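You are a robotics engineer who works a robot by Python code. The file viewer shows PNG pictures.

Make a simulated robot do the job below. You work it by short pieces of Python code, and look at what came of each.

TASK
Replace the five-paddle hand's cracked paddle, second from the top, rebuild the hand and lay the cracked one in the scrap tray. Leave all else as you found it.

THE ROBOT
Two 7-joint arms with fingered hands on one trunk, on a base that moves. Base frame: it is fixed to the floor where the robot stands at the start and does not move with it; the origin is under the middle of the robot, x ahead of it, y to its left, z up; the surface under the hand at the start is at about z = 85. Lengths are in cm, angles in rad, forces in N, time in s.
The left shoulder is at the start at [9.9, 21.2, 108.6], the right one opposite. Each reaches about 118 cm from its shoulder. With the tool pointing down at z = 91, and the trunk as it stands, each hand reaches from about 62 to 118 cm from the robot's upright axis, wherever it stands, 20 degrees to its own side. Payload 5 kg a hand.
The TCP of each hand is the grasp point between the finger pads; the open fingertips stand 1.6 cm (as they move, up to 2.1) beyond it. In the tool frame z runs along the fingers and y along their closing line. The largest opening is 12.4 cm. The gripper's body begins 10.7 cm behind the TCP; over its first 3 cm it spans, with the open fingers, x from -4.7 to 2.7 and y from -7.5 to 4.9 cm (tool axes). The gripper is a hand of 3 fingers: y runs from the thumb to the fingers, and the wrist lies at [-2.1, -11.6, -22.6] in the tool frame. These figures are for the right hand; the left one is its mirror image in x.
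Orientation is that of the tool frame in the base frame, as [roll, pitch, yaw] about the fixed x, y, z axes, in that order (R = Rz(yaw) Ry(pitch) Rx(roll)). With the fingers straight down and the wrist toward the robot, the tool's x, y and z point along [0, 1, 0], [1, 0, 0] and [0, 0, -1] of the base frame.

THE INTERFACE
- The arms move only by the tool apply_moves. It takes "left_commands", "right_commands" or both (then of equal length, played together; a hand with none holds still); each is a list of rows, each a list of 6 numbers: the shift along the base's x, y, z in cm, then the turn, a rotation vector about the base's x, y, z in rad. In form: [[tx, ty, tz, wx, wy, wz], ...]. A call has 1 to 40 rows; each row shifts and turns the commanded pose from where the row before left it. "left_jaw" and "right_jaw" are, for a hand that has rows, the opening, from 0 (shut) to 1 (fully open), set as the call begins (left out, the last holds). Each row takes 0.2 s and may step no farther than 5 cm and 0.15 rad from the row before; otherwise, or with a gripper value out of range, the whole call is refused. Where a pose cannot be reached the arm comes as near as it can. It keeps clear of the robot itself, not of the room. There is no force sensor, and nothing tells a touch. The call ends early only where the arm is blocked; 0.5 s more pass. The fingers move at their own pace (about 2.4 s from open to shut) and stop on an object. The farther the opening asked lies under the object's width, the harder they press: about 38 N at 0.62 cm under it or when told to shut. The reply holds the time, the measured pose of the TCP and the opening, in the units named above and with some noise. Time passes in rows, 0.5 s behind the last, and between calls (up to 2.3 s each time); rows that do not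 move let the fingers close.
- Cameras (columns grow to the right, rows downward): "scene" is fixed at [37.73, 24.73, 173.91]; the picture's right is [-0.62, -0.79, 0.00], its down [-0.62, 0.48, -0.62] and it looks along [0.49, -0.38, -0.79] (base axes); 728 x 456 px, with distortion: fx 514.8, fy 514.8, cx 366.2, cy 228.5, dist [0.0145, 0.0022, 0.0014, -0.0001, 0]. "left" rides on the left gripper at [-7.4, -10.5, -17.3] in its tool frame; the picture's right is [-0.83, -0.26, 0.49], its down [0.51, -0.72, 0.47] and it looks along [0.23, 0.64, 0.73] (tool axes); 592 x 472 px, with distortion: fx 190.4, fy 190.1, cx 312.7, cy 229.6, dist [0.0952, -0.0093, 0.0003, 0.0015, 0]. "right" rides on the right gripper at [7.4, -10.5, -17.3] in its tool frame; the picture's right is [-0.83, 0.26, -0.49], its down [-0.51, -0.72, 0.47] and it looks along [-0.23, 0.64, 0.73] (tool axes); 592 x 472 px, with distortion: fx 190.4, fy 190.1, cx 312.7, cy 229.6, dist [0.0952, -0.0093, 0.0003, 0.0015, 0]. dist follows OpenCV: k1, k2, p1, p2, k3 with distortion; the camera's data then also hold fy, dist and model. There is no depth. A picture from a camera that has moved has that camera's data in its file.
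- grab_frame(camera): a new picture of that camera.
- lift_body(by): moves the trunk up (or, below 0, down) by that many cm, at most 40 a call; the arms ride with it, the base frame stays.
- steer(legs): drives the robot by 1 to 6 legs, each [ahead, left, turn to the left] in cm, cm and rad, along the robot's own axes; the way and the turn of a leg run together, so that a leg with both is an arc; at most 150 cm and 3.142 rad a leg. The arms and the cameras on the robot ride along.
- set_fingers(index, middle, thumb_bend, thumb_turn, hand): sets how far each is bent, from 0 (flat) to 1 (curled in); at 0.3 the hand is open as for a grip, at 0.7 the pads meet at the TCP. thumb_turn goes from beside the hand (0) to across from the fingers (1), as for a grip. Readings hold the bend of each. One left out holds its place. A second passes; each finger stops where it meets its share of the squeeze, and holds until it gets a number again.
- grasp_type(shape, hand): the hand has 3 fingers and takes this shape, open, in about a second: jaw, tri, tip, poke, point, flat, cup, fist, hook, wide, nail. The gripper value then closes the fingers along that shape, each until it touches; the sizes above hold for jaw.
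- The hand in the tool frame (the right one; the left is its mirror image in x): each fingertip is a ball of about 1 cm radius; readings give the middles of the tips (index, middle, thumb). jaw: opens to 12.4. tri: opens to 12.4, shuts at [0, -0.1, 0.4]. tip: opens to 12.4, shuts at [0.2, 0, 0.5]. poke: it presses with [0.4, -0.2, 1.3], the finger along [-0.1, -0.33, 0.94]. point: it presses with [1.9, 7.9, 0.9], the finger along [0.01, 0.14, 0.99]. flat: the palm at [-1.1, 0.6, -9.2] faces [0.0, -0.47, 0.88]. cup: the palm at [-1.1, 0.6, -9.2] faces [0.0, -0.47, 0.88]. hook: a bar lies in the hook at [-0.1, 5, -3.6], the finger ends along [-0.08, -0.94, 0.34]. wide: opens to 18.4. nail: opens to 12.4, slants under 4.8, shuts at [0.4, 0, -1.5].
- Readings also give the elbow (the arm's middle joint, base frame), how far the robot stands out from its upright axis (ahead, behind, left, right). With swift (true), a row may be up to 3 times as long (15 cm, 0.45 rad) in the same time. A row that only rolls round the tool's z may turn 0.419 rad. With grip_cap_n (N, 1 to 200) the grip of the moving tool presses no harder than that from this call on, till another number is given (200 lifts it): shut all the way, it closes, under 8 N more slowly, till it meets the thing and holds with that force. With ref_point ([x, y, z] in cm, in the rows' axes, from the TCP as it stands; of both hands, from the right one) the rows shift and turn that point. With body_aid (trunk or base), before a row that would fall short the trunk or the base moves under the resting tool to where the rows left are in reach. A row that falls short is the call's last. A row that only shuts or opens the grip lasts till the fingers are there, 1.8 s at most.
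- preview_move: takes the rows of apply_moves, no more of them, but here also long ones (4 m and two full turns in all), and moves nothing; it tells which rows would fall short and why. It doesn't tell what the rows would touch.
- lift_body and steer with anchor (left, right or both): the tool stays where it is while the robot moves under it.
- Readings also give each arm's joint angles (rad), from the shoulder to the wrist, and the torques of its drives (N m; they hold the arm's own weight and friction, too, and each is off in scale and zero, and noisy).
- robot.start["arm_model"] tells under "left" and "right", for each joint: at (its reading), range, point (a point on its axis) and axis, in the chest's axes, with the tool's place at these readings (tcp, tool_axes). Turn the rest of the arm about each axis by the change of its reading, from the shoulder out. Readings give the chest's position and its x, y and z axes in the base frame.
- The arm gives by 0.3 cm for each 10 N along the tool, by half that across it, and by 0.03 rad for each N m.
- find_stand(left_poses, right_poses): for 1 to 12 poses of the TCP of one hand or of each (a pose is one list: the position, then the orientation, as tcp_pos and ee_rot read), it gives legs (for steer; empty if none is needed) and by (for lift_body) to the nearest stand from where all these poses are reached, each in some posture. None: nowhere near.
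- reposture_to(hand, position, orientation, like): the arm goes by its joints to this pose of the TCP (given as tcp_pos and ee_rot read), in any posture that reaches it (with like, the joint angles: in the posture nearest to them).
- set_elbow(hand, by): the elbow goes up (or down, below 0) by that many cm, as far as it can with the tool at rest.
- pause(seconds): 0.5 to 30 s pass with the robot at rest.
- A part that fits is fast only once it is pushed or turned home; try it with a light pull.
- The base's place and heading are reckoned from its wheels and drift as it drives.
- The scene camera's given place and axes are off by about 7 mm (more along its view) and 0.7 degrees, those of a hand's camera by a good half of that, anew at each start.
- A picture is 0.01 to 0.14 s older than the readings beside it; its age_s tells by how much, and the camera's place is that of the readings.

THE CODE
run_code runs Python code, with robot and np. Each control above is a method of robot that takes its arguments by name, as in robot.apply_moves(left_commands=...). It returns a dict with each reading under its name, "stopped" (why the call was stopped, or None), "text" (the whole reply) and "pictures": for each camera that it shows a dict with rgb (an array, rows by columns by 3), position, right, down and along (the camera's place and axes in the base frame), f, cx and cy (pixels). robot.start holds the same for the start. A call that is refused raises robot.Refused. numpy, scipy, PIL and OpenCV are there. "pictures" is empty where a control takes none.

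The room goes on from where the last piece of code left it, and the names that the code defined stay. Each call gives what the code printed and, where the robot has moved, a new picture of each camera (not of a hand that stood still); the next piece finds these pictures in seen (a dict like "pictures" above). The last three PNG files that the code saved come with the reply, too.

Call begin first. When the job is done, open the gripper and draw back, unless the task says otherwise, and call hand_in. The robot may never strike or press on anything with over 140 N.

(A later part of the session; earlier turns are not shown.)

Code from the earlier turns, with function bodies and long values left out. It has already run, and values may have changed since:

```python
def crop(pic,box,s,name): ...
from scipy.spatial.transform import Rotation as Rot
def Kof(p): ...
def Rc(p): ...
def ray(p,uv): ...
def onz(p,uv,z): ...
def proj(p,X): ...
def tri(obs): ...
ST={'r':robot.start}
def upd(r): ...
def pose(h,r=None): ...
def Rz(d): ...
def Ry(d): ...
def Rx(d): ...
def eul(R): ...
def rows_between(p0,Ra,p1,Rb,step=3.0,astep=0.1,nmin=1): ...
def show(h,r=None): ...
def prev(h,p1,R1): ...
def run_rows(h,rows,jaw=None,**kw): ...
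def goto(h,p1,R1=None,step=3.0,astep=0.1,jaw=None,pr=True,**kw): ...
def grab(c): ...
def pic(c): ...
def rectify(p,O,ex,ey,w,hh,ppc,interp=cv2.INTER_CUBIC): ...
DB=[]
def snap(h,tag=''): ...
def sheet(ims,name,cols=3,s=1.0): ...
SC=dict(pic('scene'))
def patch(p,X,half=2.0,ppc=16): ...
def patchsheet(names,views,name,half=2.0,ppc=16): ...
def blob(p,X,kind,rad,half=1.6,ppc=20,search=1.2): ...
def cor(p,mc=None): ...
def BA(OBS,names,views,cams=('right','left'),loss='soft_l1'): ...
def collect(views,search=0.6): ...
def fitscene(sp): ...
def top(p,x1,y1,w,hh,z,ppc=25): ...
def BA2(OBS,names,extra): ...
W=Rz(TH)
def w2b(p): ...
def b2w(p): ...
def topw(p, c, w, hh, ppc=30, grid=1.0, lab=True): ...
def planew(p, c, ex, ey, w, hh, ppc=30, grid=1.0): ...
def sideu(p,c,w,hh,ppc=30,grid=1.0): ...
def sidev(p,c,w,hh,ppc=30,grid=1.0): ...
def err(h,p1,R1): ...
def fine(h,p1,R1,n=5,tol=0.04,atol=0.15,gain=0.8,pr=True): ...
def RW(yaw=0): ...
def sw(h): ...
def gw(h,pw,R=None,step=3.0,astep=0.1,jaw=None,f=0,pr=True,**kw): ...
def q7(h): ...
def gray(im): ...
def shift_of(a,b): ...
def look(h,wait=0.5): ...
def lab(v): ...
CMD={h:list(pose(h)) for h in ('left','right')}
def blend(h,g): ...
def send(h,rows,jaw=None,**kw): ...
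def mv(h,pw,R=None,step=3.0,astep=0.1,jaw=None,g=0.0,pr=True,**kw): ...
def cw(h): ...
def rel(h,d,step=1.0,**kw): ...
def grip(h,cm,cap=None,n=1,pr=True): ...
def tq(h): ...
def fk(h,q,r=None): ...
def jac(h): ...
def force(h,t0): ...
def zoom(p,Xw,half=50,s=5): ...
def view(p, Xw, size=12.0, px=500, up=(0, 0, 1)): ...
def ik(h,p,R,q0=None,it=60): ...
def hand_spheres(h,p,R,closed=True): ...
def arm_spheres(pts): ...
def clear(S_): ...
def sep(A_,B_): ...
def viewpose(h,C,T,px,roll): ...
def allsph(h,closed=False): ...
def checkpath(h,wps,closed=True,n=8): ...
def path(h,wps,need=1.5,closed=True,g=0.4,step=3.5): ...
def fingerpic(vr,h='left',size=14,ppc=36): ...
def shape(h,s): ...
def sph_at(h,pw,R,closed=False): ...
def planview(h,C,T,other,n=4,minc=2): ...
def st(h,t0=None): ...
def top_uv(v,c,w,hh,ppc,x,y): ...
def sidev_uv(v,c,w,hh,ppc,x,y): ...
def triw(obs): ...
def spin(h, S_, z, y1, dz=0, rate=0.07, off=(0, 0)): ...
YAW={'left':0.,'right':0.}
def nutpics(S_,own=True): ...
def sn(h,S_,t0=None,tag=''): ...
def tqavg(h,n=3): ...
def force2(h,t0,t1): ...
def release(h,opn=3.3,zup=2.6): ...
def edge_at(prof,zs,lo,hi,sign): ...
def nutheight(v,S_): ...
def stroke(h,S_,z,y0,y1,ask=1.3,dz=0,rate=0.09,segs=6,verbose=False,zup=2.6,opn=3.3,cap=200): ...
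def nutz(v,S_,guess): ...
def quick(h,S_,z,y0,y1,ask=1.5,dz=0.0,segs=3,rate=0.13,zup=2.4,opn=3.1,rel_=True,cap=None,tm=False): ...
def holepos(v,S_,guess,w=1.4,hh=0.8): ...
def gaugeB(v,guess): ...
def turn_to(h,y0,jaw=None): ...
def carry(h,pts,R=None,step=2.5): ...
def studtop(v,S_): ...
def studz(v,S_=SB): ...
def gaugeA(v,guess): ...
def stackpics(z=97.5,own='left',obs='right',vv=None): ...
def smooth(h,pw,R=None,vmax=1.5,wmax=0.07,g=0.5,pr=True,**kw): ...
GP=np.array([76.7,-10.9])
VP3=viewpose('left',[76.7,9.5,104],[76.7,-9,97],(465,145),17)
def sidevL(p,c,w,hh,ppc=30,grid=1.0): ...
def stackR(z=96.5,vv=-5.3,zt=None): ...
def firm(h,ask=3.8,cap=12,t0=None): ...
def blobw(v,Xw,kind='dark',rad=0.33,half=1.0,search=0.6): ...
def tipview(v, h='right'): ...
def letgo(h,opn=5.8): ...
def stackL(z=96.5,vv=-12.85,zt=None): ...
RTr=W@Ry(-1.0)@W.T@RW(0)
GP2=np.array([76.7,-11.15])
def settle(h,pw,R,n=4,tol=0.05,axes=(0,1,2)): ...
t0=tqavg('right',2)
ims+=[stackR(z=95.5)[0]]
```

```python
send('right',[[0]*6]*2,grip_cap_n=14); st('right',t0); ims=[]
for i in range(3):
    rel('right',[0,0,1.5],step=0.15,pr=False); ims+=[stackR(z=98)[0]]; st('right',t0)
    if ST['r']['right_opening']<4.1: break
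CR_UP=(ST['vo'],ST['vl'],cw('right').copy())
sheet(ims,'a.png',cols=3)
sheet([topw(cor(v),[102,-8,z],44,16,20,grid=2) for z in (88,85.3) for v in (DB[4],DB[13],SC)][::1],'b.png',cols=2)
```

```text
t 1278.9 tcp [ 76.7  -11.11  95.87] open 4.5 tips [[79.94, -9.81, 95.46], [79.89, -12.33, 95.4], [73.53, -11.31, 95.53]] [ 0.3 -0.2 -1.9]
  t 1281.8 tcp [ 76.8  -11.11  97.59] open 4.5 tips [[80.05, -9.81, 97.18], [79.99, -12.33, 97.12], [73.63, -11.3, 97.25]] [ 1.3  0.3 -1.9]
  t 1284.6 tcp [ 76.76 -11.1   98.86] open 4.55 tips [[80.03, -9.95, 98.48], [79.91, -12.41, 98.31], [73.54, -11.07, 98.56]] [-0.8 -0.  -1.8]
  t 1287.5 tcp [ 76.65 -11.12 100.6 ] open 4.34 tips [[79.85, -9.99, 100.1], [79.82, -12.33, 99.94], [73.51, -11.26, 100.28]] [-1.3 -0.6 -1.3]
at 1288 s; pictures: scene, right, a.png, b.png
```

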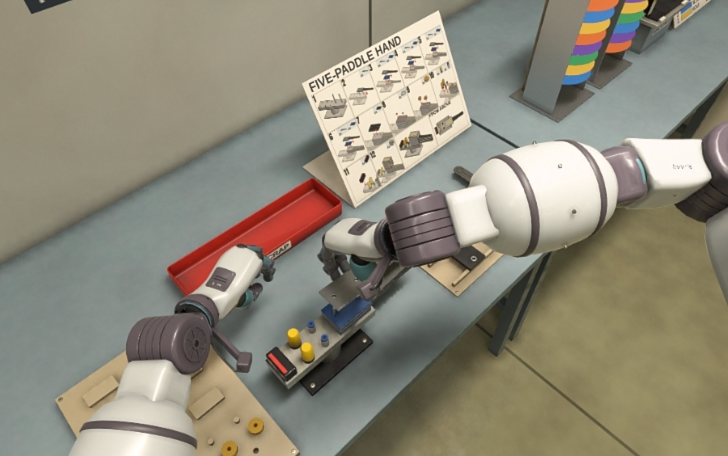

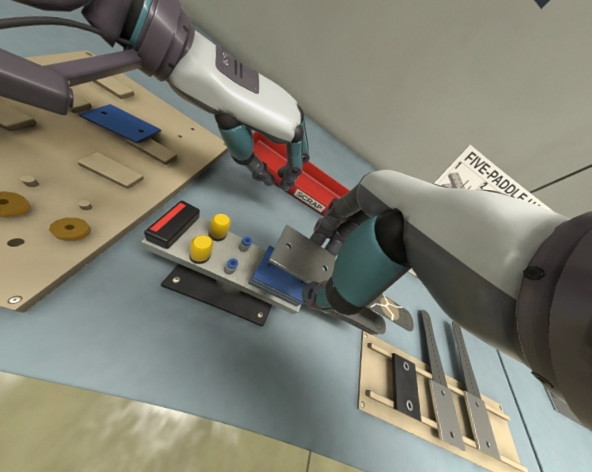

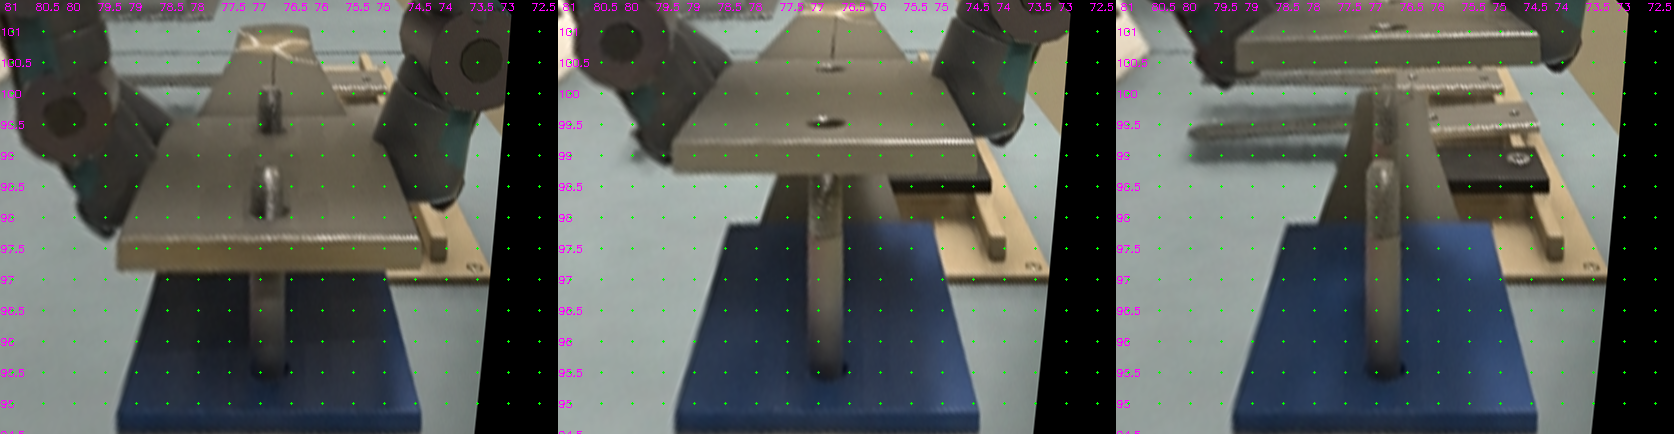

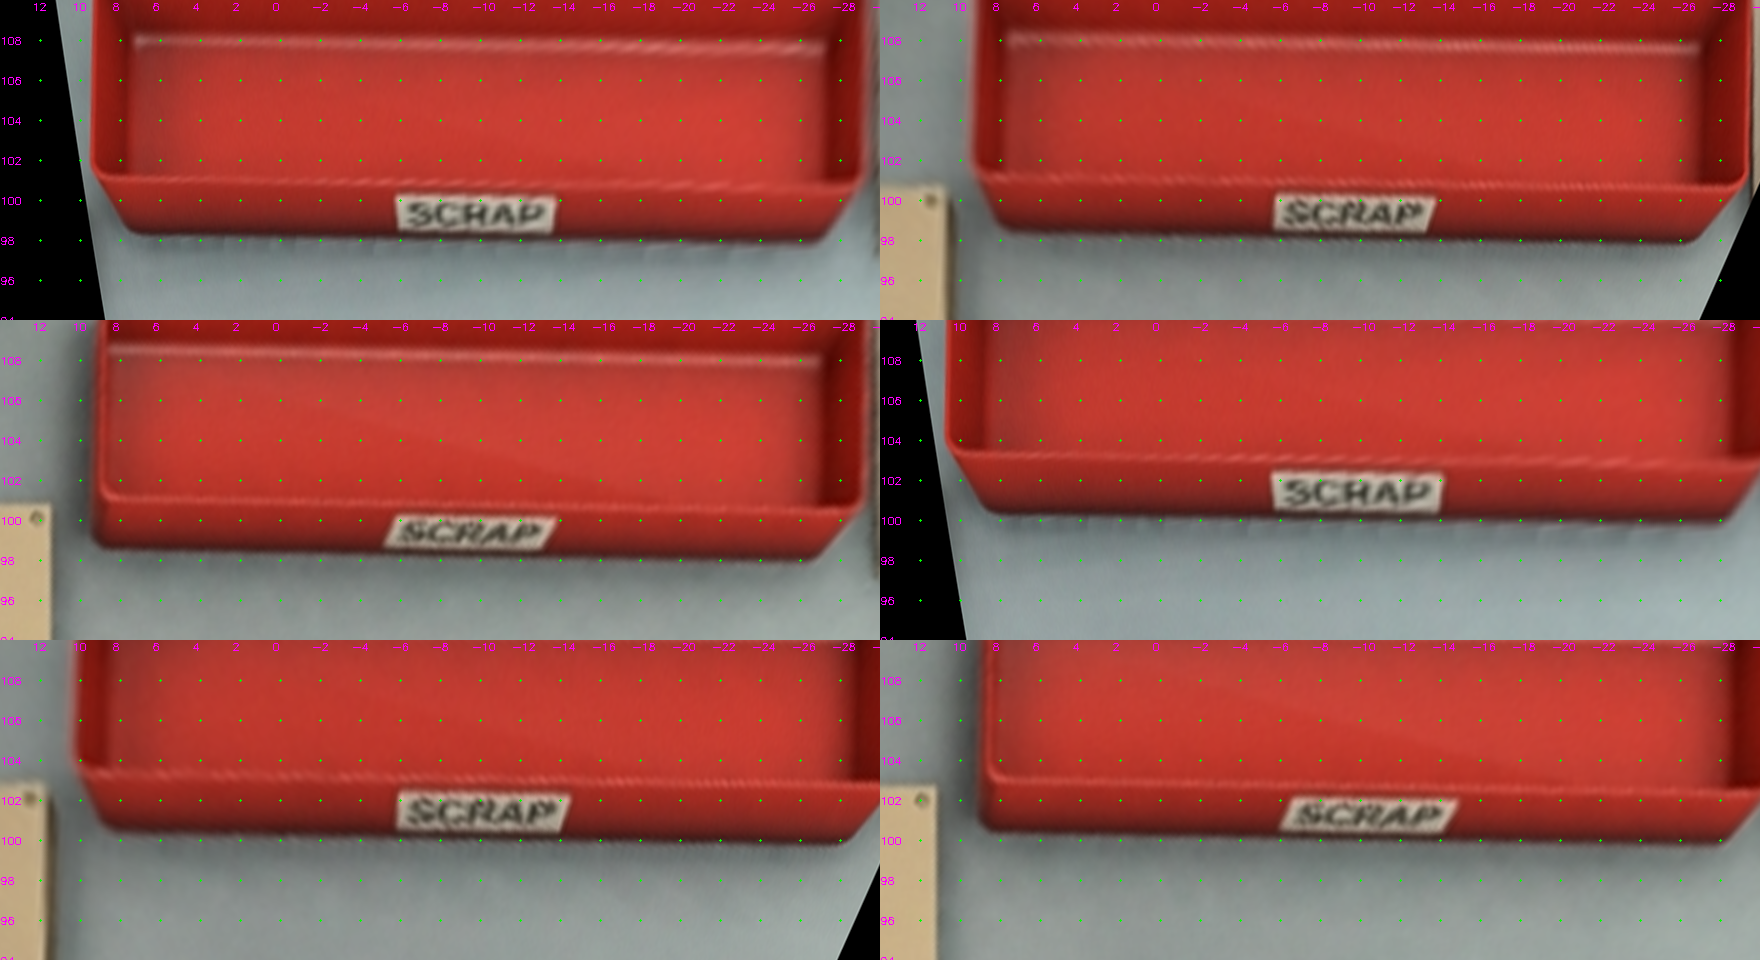

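```python
smooth('right',[*GP2,103],vmax=1); st('right')
path('left',[(VP3[0]+np.array([0,4,11]),VP3[1]),(w2b([80,34,108]),RW(0))],step=3); YAW['left']=0
TRP=np.array([105.5,-3.0])
rows=rows_between(CMD['right'][0],CMD['right'][1],w2b([*TRP,99]),RW(0),2,0.08)+rows_between(w2b([*TRP,99]),RW(0),w2b([*TRP,88]),RW(0),2,0.08)
tx=robot.preview_move(right_commands=rows)['text']; print(tx)
smooth('right',[88,-8,102],vmax=1.3,g=0); st('right')
smooth('right',[*TRP,93],vmax=1.3); st('right')
vl=look('right'); vs=look('scene',0); vo=look('left',0)
sheet([topw(v,[105.5,-1,88.5],26,16,34,grid=1) for v in (vl,vs)]+[tipview(vl)],'a.png',cols=2)
```

```text
right t 1289.3 W [ 76.72 -11.15 102.92] rv [ 0.17 -0.09 -0.02] open 4.41 stop None
  t 1289.3 tcp [ 76.72 -11.15 102.92] open 4.41 tips [[79.91, -10.01, 102.42], [79.92, -12.34, 102.43], [73.44, -11.27, 102.67]] 
clear room 5.7 other arm 7.7
left t 1294.5 W [ 79.91  34.18 107.99] rv [-0.29  0.21 -0.36] open 0.5 stop None
every row is in reach
right fingertips at the last pose, as now bent (base frame): [[108.3, 9.0, 87.5], [108.6, 6.7, 87.5], [102.0, 7.1, 87.7]]
right t 1297.7 W [ 88.01  -8.05 101.84] rv [ 0.17  0.03 -0.02] open 4.41 stop None
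  t 1297.7 tcp [ 88.01  -8.05 101.84] open 4.41 tips [[91.2, -6.92, 101.33], [91.2, -9.25, 101.34], [84.73, -8.18, 101.6]] 
right t 1303.5 W [105.42  -3.02  92.94] rv [ 0.17 -0.09 -0.02] open 4.45 stop None
  t 1303.5 tcp [105.42  -3.02  92.94] open 4.45 tips [[108.58, -1.8, 92.57], [108.62, -4.21, 92.45], [102.16, -2.99, 92.72]]
at 1304 s; pictures: scene, right, left, a.png
```

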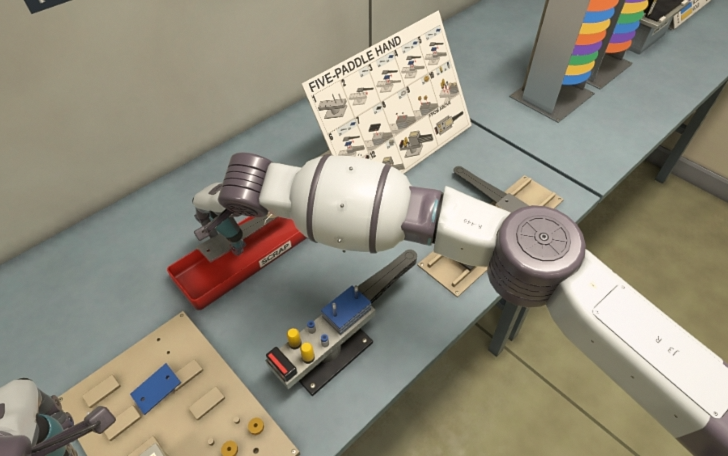

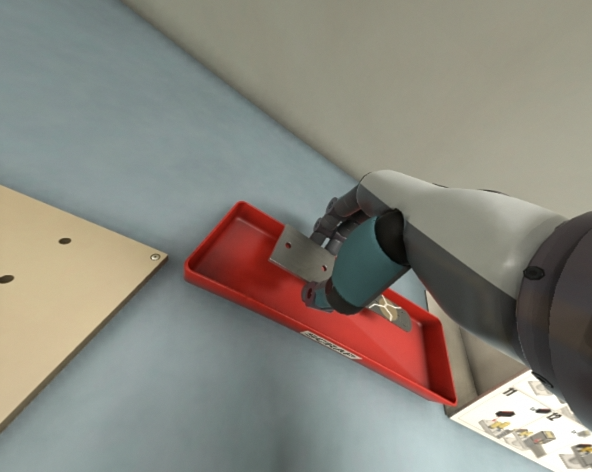

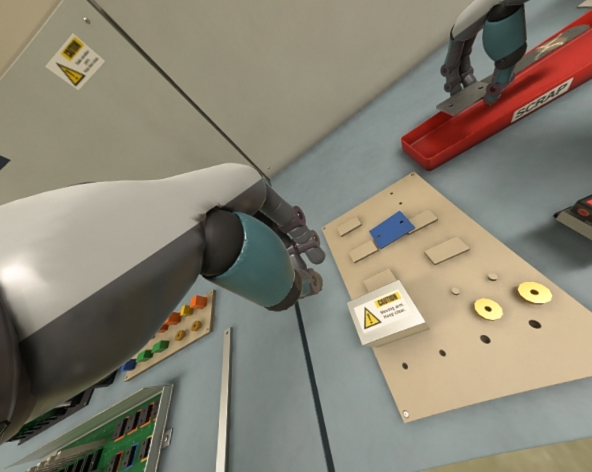

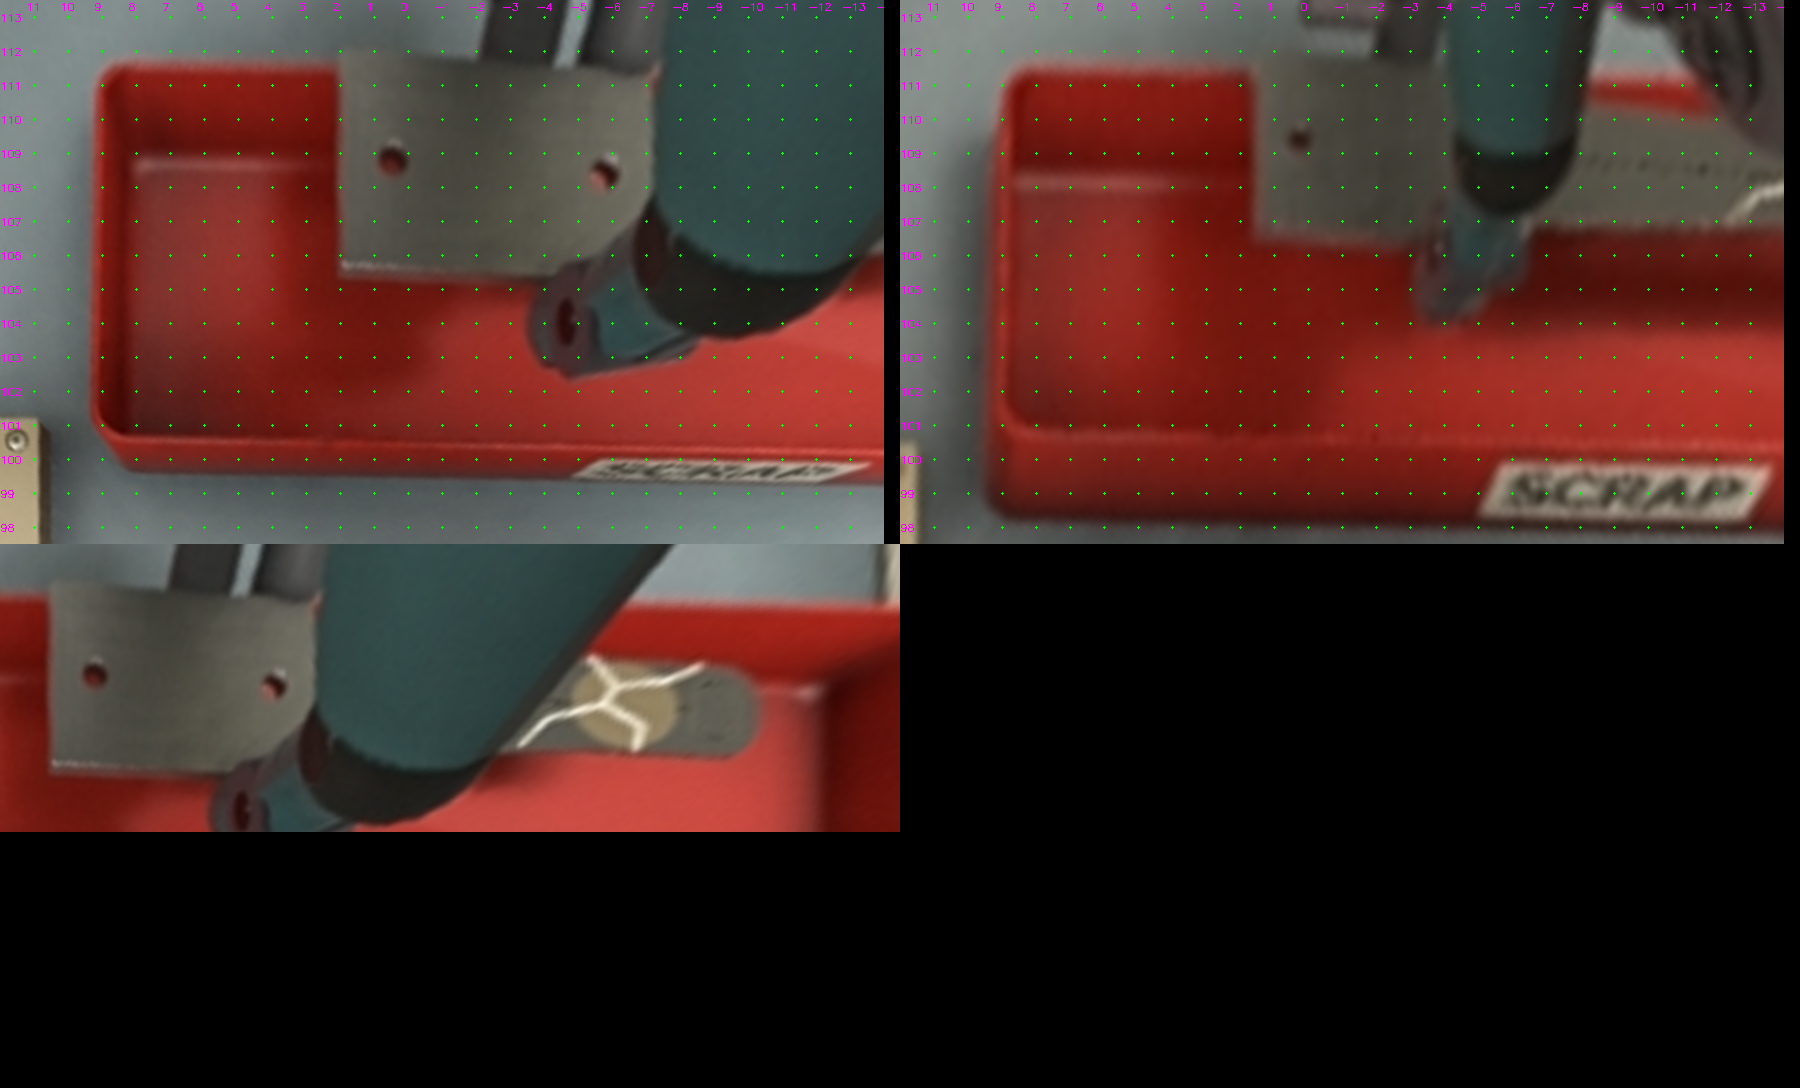

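```python
TRP=np.array([105.75,-3.0]); RD=W@Rx(2.5)@W.T@RW(0)
smooth('right',[*TRP,89.6],RD,vmax=0.7); t0=tqavg('right',2)
for z in (88.9,88.5,88.2,88.0,87.8):
    mv('right',[*TRP,z],step=0.2,pr=False); F=force2('right',t0,tqavg('right',1)); print(z,F,end=''); st('right')
    if F[2]>3: break
vl=look('right'); vo=look('left',0); vs=look('scene',0)
sheet([view(vo,[105.7,-4,88],20,600),view(vl,[105.7,-4,88],20,600),view(vs,[105.7,-4,88],20,600)],'a.png',cols=3)
```

```text
right t 1306.5 W [105.9   -3.05  89.75] rv [2.18 0.09 0.04] open 4.46 stop None
88.9 [1.3 0.1 6. ]  t 1308.9 tcp [105.75  -3.09  89.25] open 4.47 tips [[108.99, -1.81, 88.86], [108.93, -4.32, 88.75], [102.49, -3.06, 89.0]]
at 1309 s; pictures: scene, right, a.png
```

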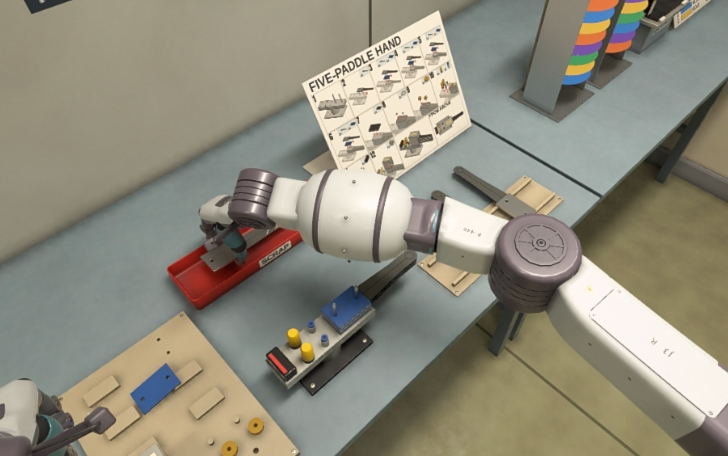

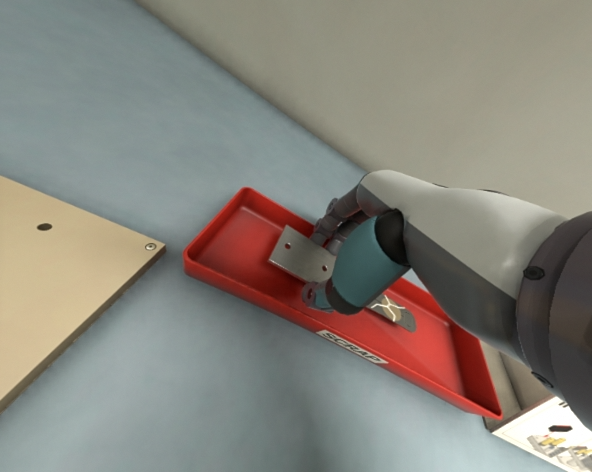

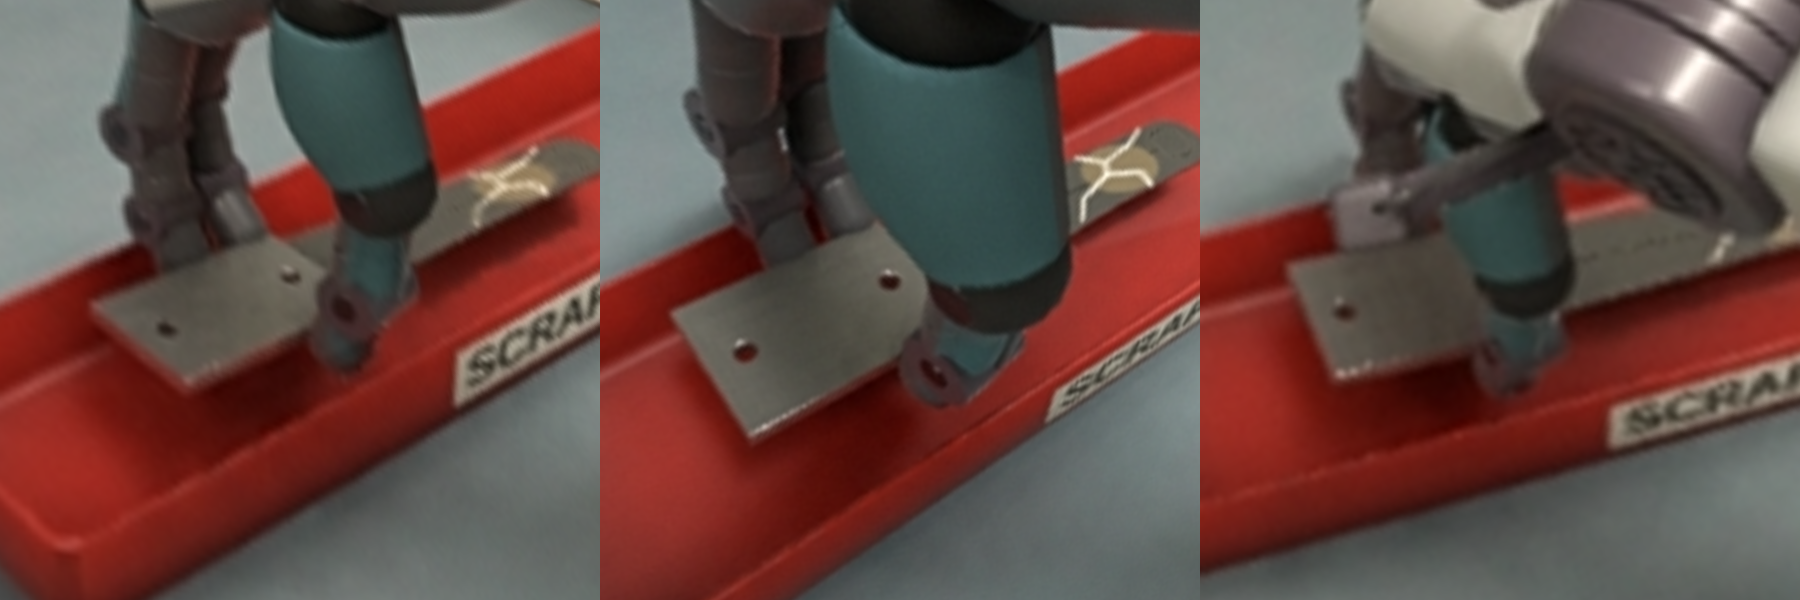

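```python
print(ST['r']['right_elbow'],b2w(ST['r']['right_elbow']),q7('right'),tq('right')-t0,cw('right'))
print([round(float(clear([s])),1) for s in allsph('right',True)])
for z in (89.3,89.6):
    mv('right',[*TRP,z],step=0.2,pr=False); F=force2('right',t0,tqavg('right',2)); print(z,F,end=''); st('right')
sheet([sidevL(vo,[105.7,-2.5,89],16,10,50,grid=1),sidevL(vl,[105.7,-1.8,89],16,10,50,grid=1)],'a.png',cols=2)
```

```text
[57.73, -21.67, 111.95] [ 55.292 -27.297 111.95 ] [ 2.243  0.084 -1.653  0.768  1.285 -1.     0.709] [-6.135 -0.415 -1.805  0.38   0.52  -0.73  -0.015] [105.75  -3.    88.9 ]
[-1.4, -1.3, 2.2, 2.2, 5.7, 5.5, 7.7, 11.6, 13.0, 15.6, 17.3, 16.7, 11.1, 5.1, 5.1, 29.8, 22.7]
89.3 [ 0.2 -0.5  2.1]  t 1311.3 tcp [105.68  -3.11  89.33] open 4.41 tips [[108.83, -1.93, 88.9], [108.83, -4.28, 88.77], [102.35, -3.14, 88.97]] 
89.6 [-0.1 -0.2 -0. ]  t 1313.0 tcp [105.74  -3.03  89.52] open 4.41 tips [[108.88, -1.84, 89.08], [108.89, -4.19, 88.95], [102.41, -3.06, 89.18]]
at 1313 s; pictures: scene, right, a.png
```

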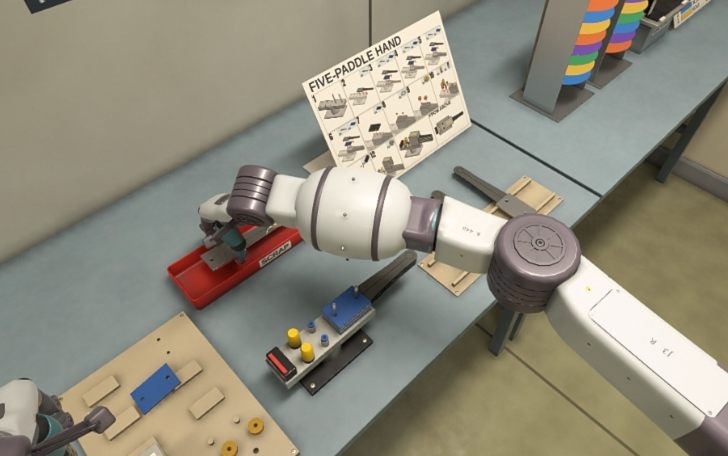

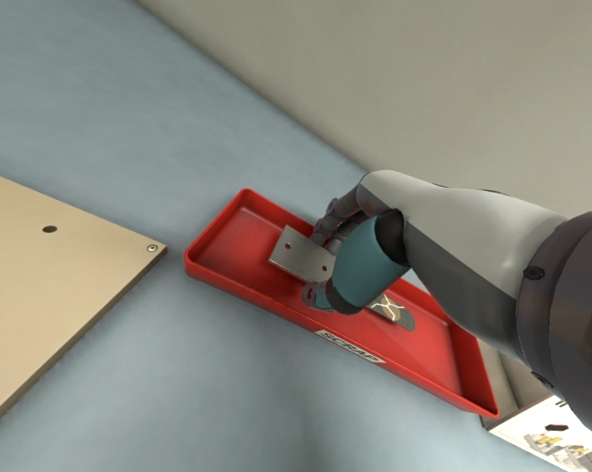

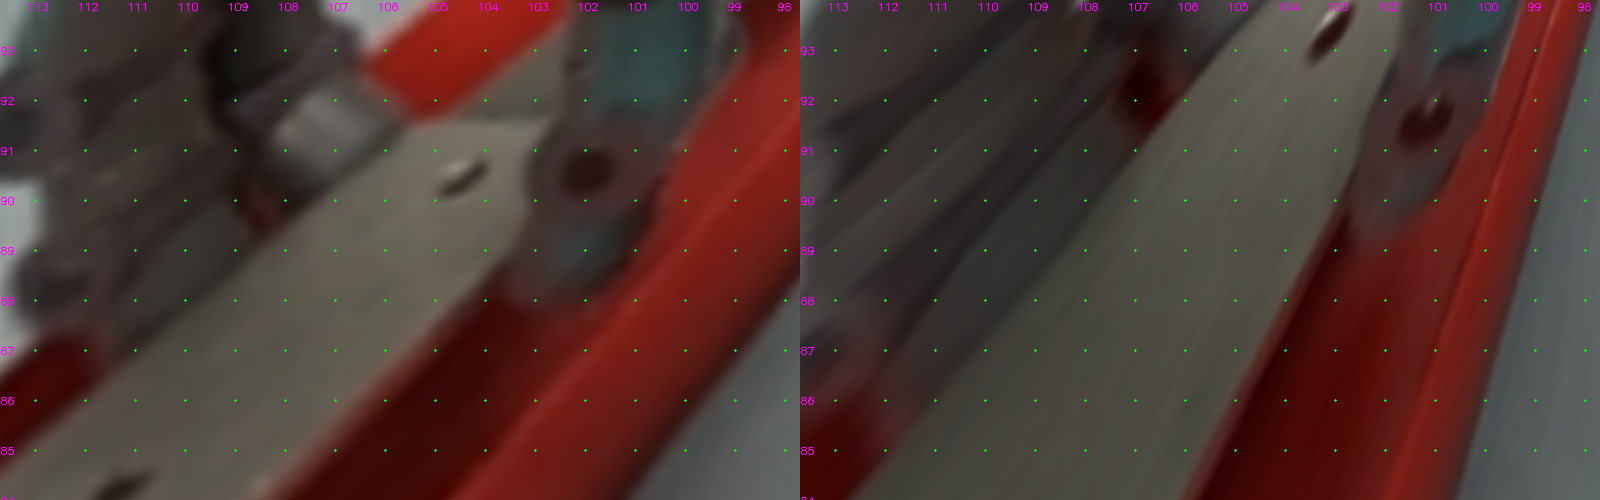

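```python
TRP=np.array([105.2,-3.0])
mv('right',[*TRP,89.6],step=0.3,pr=False); t0=tqavg('right',2)
for z in (89.2,88.9,88.6,88.3,88.0):
    mv('right',[*TRP,z],step=0.2,pr=False); t1=tqavg('right',2); F=force2('right',t0,t1); print(z,F,(t1-t0).round(2),end=''); st('right')
    if F[2]>3: break
vl=look('right'); vo=look('left',0); vs=look('scene',0)
sheet([view(vo,[105.7,-6,88],24,600),view(vl,[105.7,-6,88],24,600),view(vs,[105.7,-6,88],24,600)],'a.png',cols=3)
```

```text
89.2 [0.8 0.8 0.2] [-0.44  0.9  -0.15  0.08 -0.02 -0.03  0.  ]  t 1316.3 tcp [105.19  -2.99  89.13] open 4.41 tips [[108.33, -1.81, 88.69], [108.34, -4.15, 88.56], [101.86, -3.03, 88.79]] 
88.9 [-1.3  0.   2. ] [-1.86  0.31 -0.21 -0.42  0.04 -0.09 -0.03]  t 1318.1 tcp [105.14  -3.12  88.81] open 4.32 tips [[108.28, -1.93, 88.38], [108.29, -4.28, 88.25], [101.88, -3.08, 88.53]] 
88.6 [-0.4  0.4  4.7] [-4.48  0.43 -1.72 -0.02  0.28 -0.45 -0.06]  t 1319.9 tcp [105.21  -3.12  88.91] open 4.31 tips [[108.35, -1.94, 88.48], [108.41, -4.28, 88.27], [101.95, -3.09, 88.63]]
at 1320 s; pictures: scene, right, a.png
```

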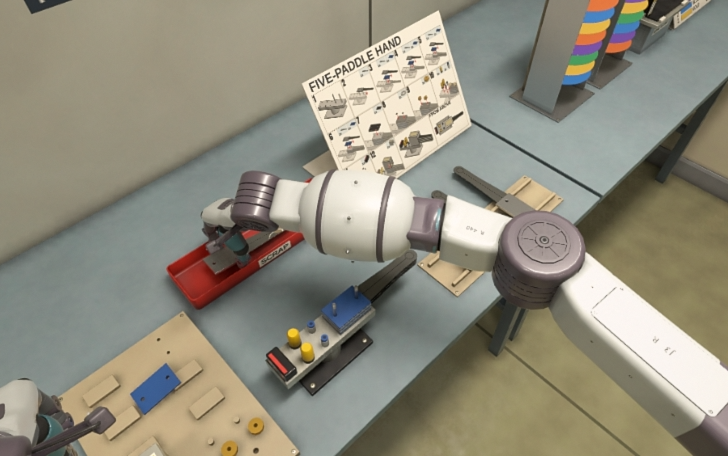

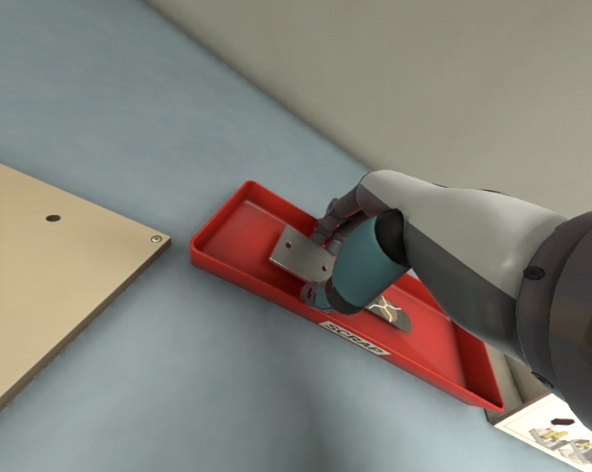

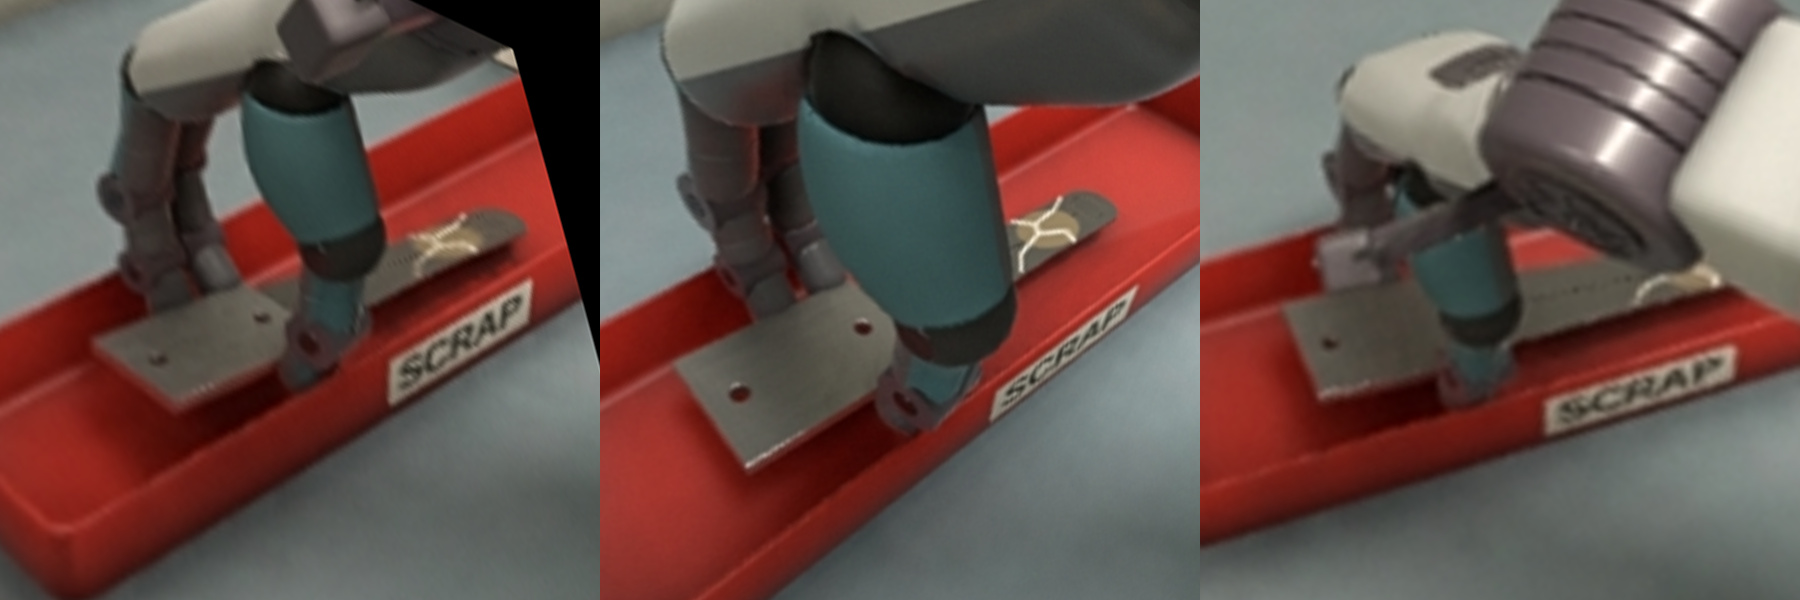

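```python
print(cw('right'))
```

```text
[105.2  -3.   88.6]
at 1320 s; pictures: none, as the robot has not moved
```

```python
vr=look('right'); vs=look('scene',0); vl=look('left',0)
st('right')
sheet([view(vr,[105.5,-12,87],36,620),view(vs,[105.5,-10,87],50,620),view(vl,[105.5,-10,87],50,620)],'a.png',3)
sheet([vs,vr],'b.png',2)
```

```text
t 1320.9 tcp [105.21  -3.12  88.91] open 4.31 tips [[108.35, -1.94, 88.48], [108.41, -4.28, 88.27], [101.95, -3.09, 88.63]]
at 1321 s; pictures: scene, a.png, b.png
```

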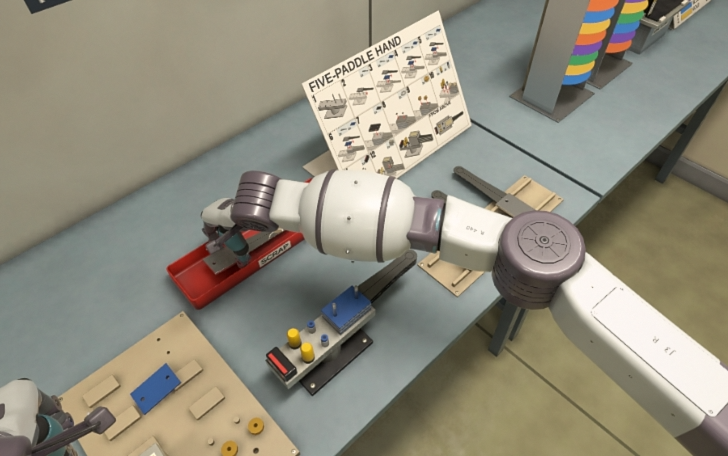

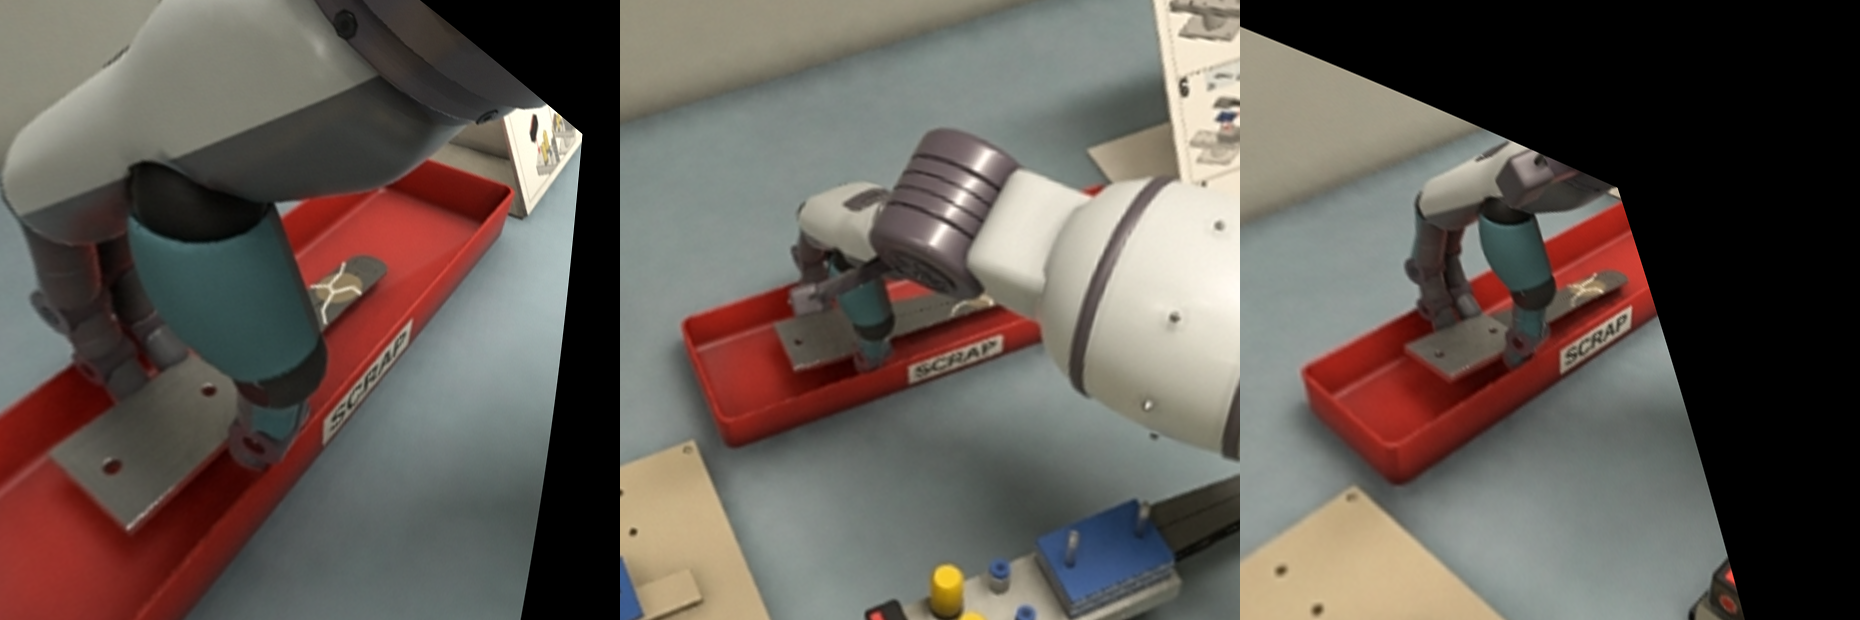

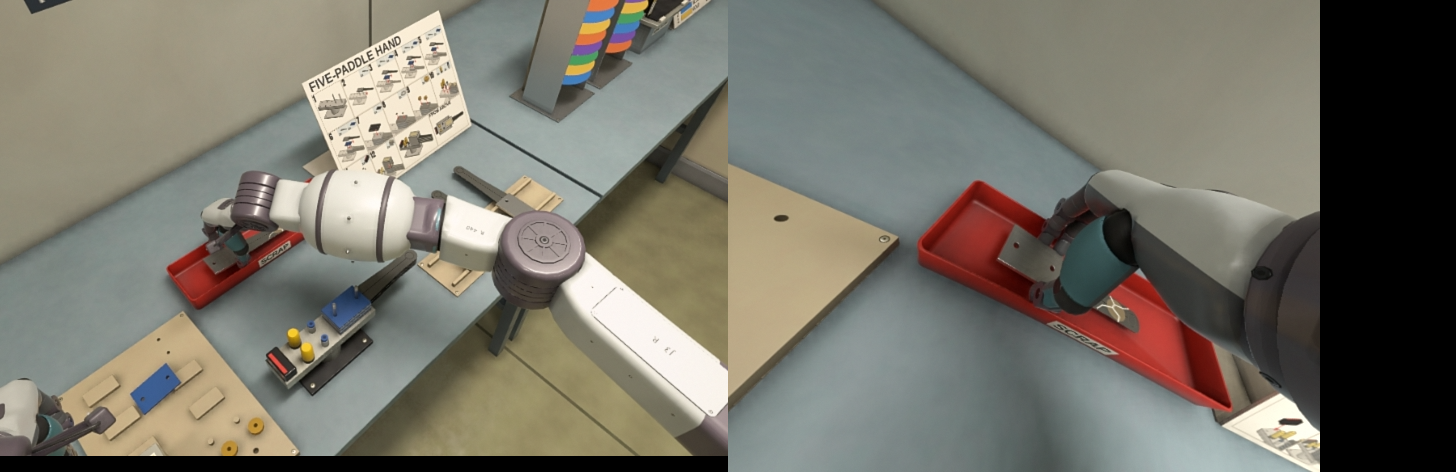

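```python
h='right'
mv(h,[105.3,-3.0,88.85],RD,step=0.3)
for cap in (8,4,2,1):
    send(h,[[0]*6]*2,grip_cap_n=cap); upd(robot.pause(seconds=0.7)); st(h)
vr=look('right'); vl=look('left',0)
sheet([view(vr,[105.5,-10,87],30,620),view(vl,[105.5,-8,87],34,620)],'a.png',2)
```

```text
right t 1321.5 W [105.29  -3.09  88.87] rv [2.23 0.03 0.04] open 4.4 stop None
  t 1323.1 tcp [105.31  -3.12  88.92] open 4.25 tips [[108.51, -1.77, 88.48], [108.55, -4.4, 88.26], [102.05, -3.23, 88.52]] 
  t 1324.4 tcp [105.32  -3.13  88.91] open 4.54 tips [[108.45, -1.83, 88.49], [108.45, -4.33, 88.4], [102.07, -3.29, 88.53]] 
  t 1325.8 tcp [105.3   -3.07  88.97] open 4.42 tips [[108.53, -1.79, 88.52], [108.43, -4.27, 88.47], [101.94, -3.16, 88.6]] 
  t 1327.1 tcp [105.29  -3.08  88.97] open 4.33 tips [[108.53, -1.84, 88.55], [108.43, -4.28, 88.46], [101.88, -3.06, 88.58]]
at 1328 s; pictures: scene, a.png
```

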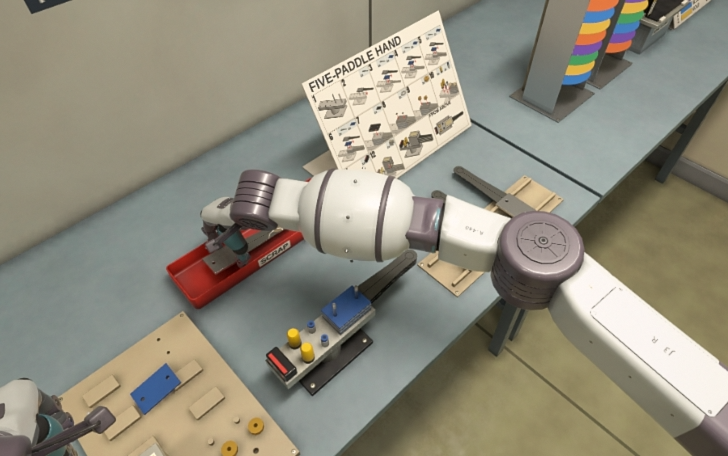

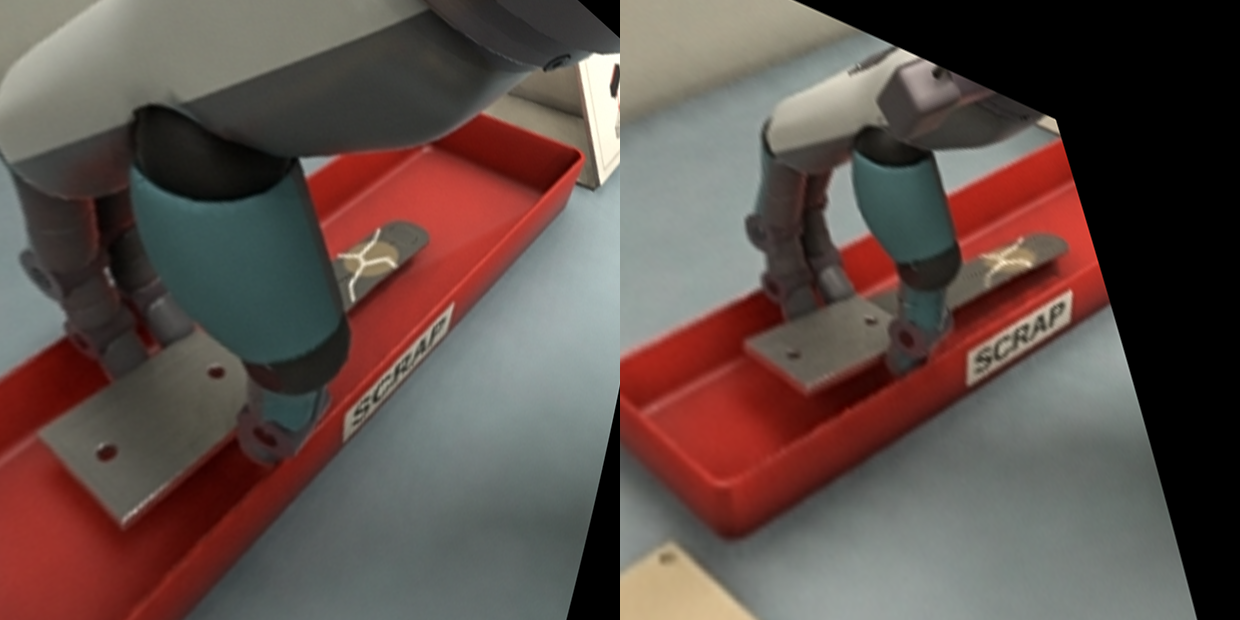

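```python
sheet([topw(vr,[105.5,-8,88.5],36,16,25),topw(vl,[105.5,-8,88.5],36,16,25),topw(vr,[105.5,-8,86],36,16,25),topw(vl,[105.5,-8,86],36,16,25)],'a.png',2)
```

```text
at 1328 s; pictures: a.png
```

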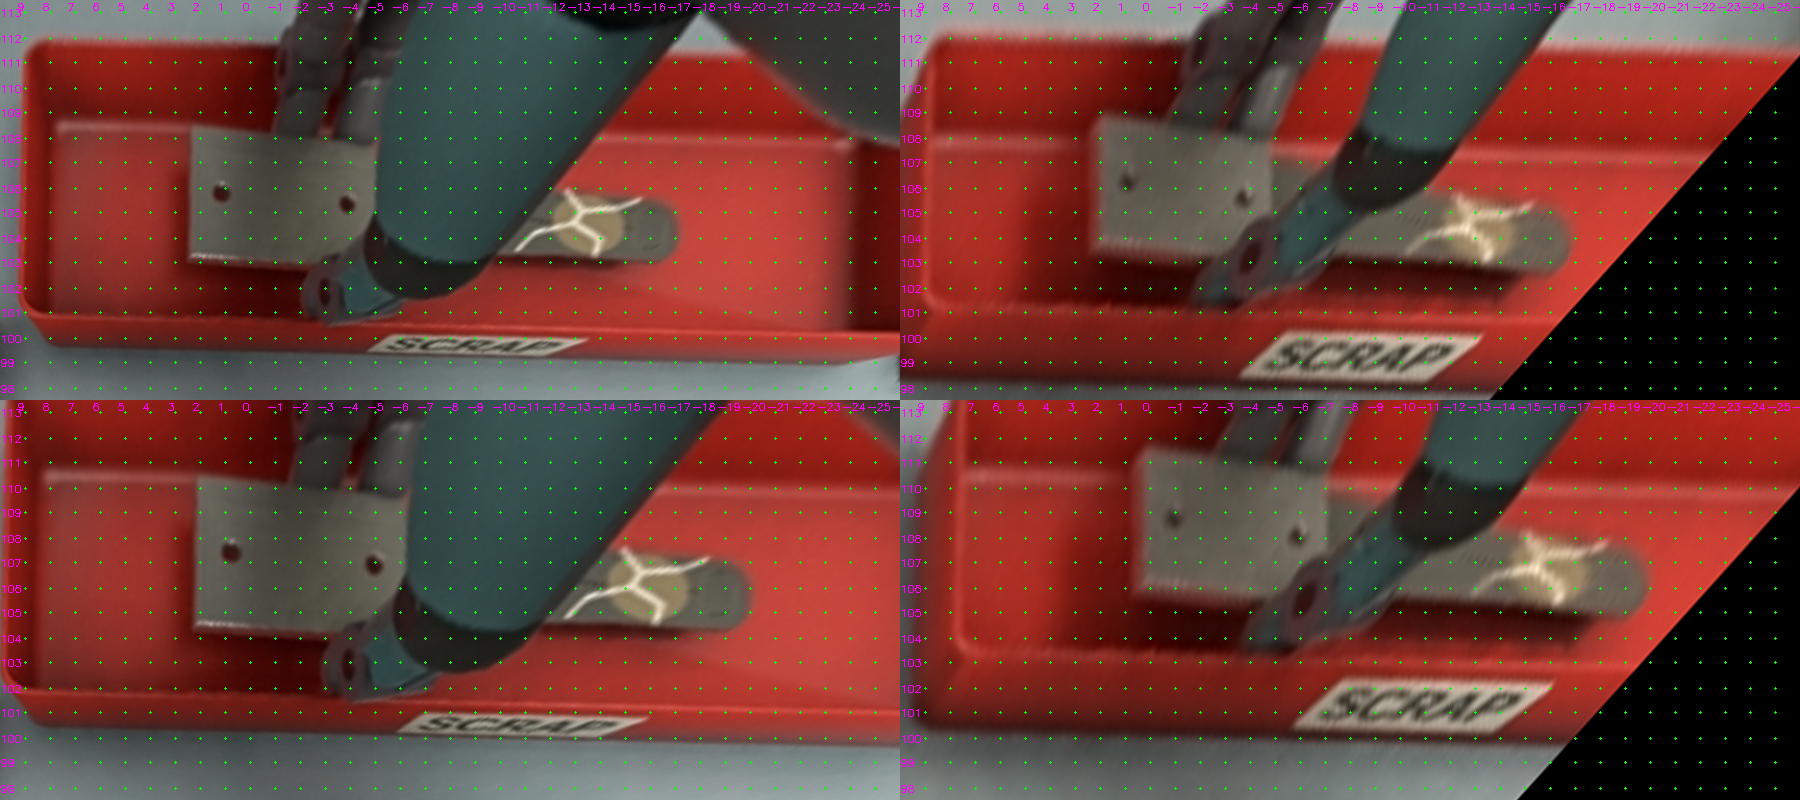

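```python
h='right'
send(h,[[0]*6],grip_cap_n=4)
RD2=Rot.from_rotvec(w2b([np.radians(3.0),0,0])).as_matrix()@RD
mv(h,[105.45,-3.0,88.75],RD2,step=0.2,astep=0.015); upd(robot.pause(seconds=0.5)); st(h)
vl=look('left',0); a=view(vl,[105.5,-8,87],34,620)
send(h,[[0]*6],grip_cap_n=1)
grip(h,5.2,pr=False); upd(robot.pause(seconds=1.0)); st(h)
vr=look('right'); vl=look('left',0)
sheet([a,view(vr,[105.5,-10,87],30,620),view(vl,[105.5,-8,87],34,620)],'a.png',3)
```

```text
right t 1329.1 W [105.39  -3.12  88.92] rv [ 5.04 -0.27 -0.2 ] open 4.57 stop None
  t 1329.6 tcp [105.4   -3.13  88.92] open 4.57 tips [[108.62, -1.84, 88.48], [108.53, -4.31, 88.36], [102.0, -3.13, 88.6]] 
  t 1333.0 tcp [105.43  -3.14  89.29] open 5.26 tips [[109.04, -1.82, 88.95], [109.14, -4.31, 88.71], [101.7, -3.05, 88.9]]
at 1333 s; pictures: scene, right, a.png
```

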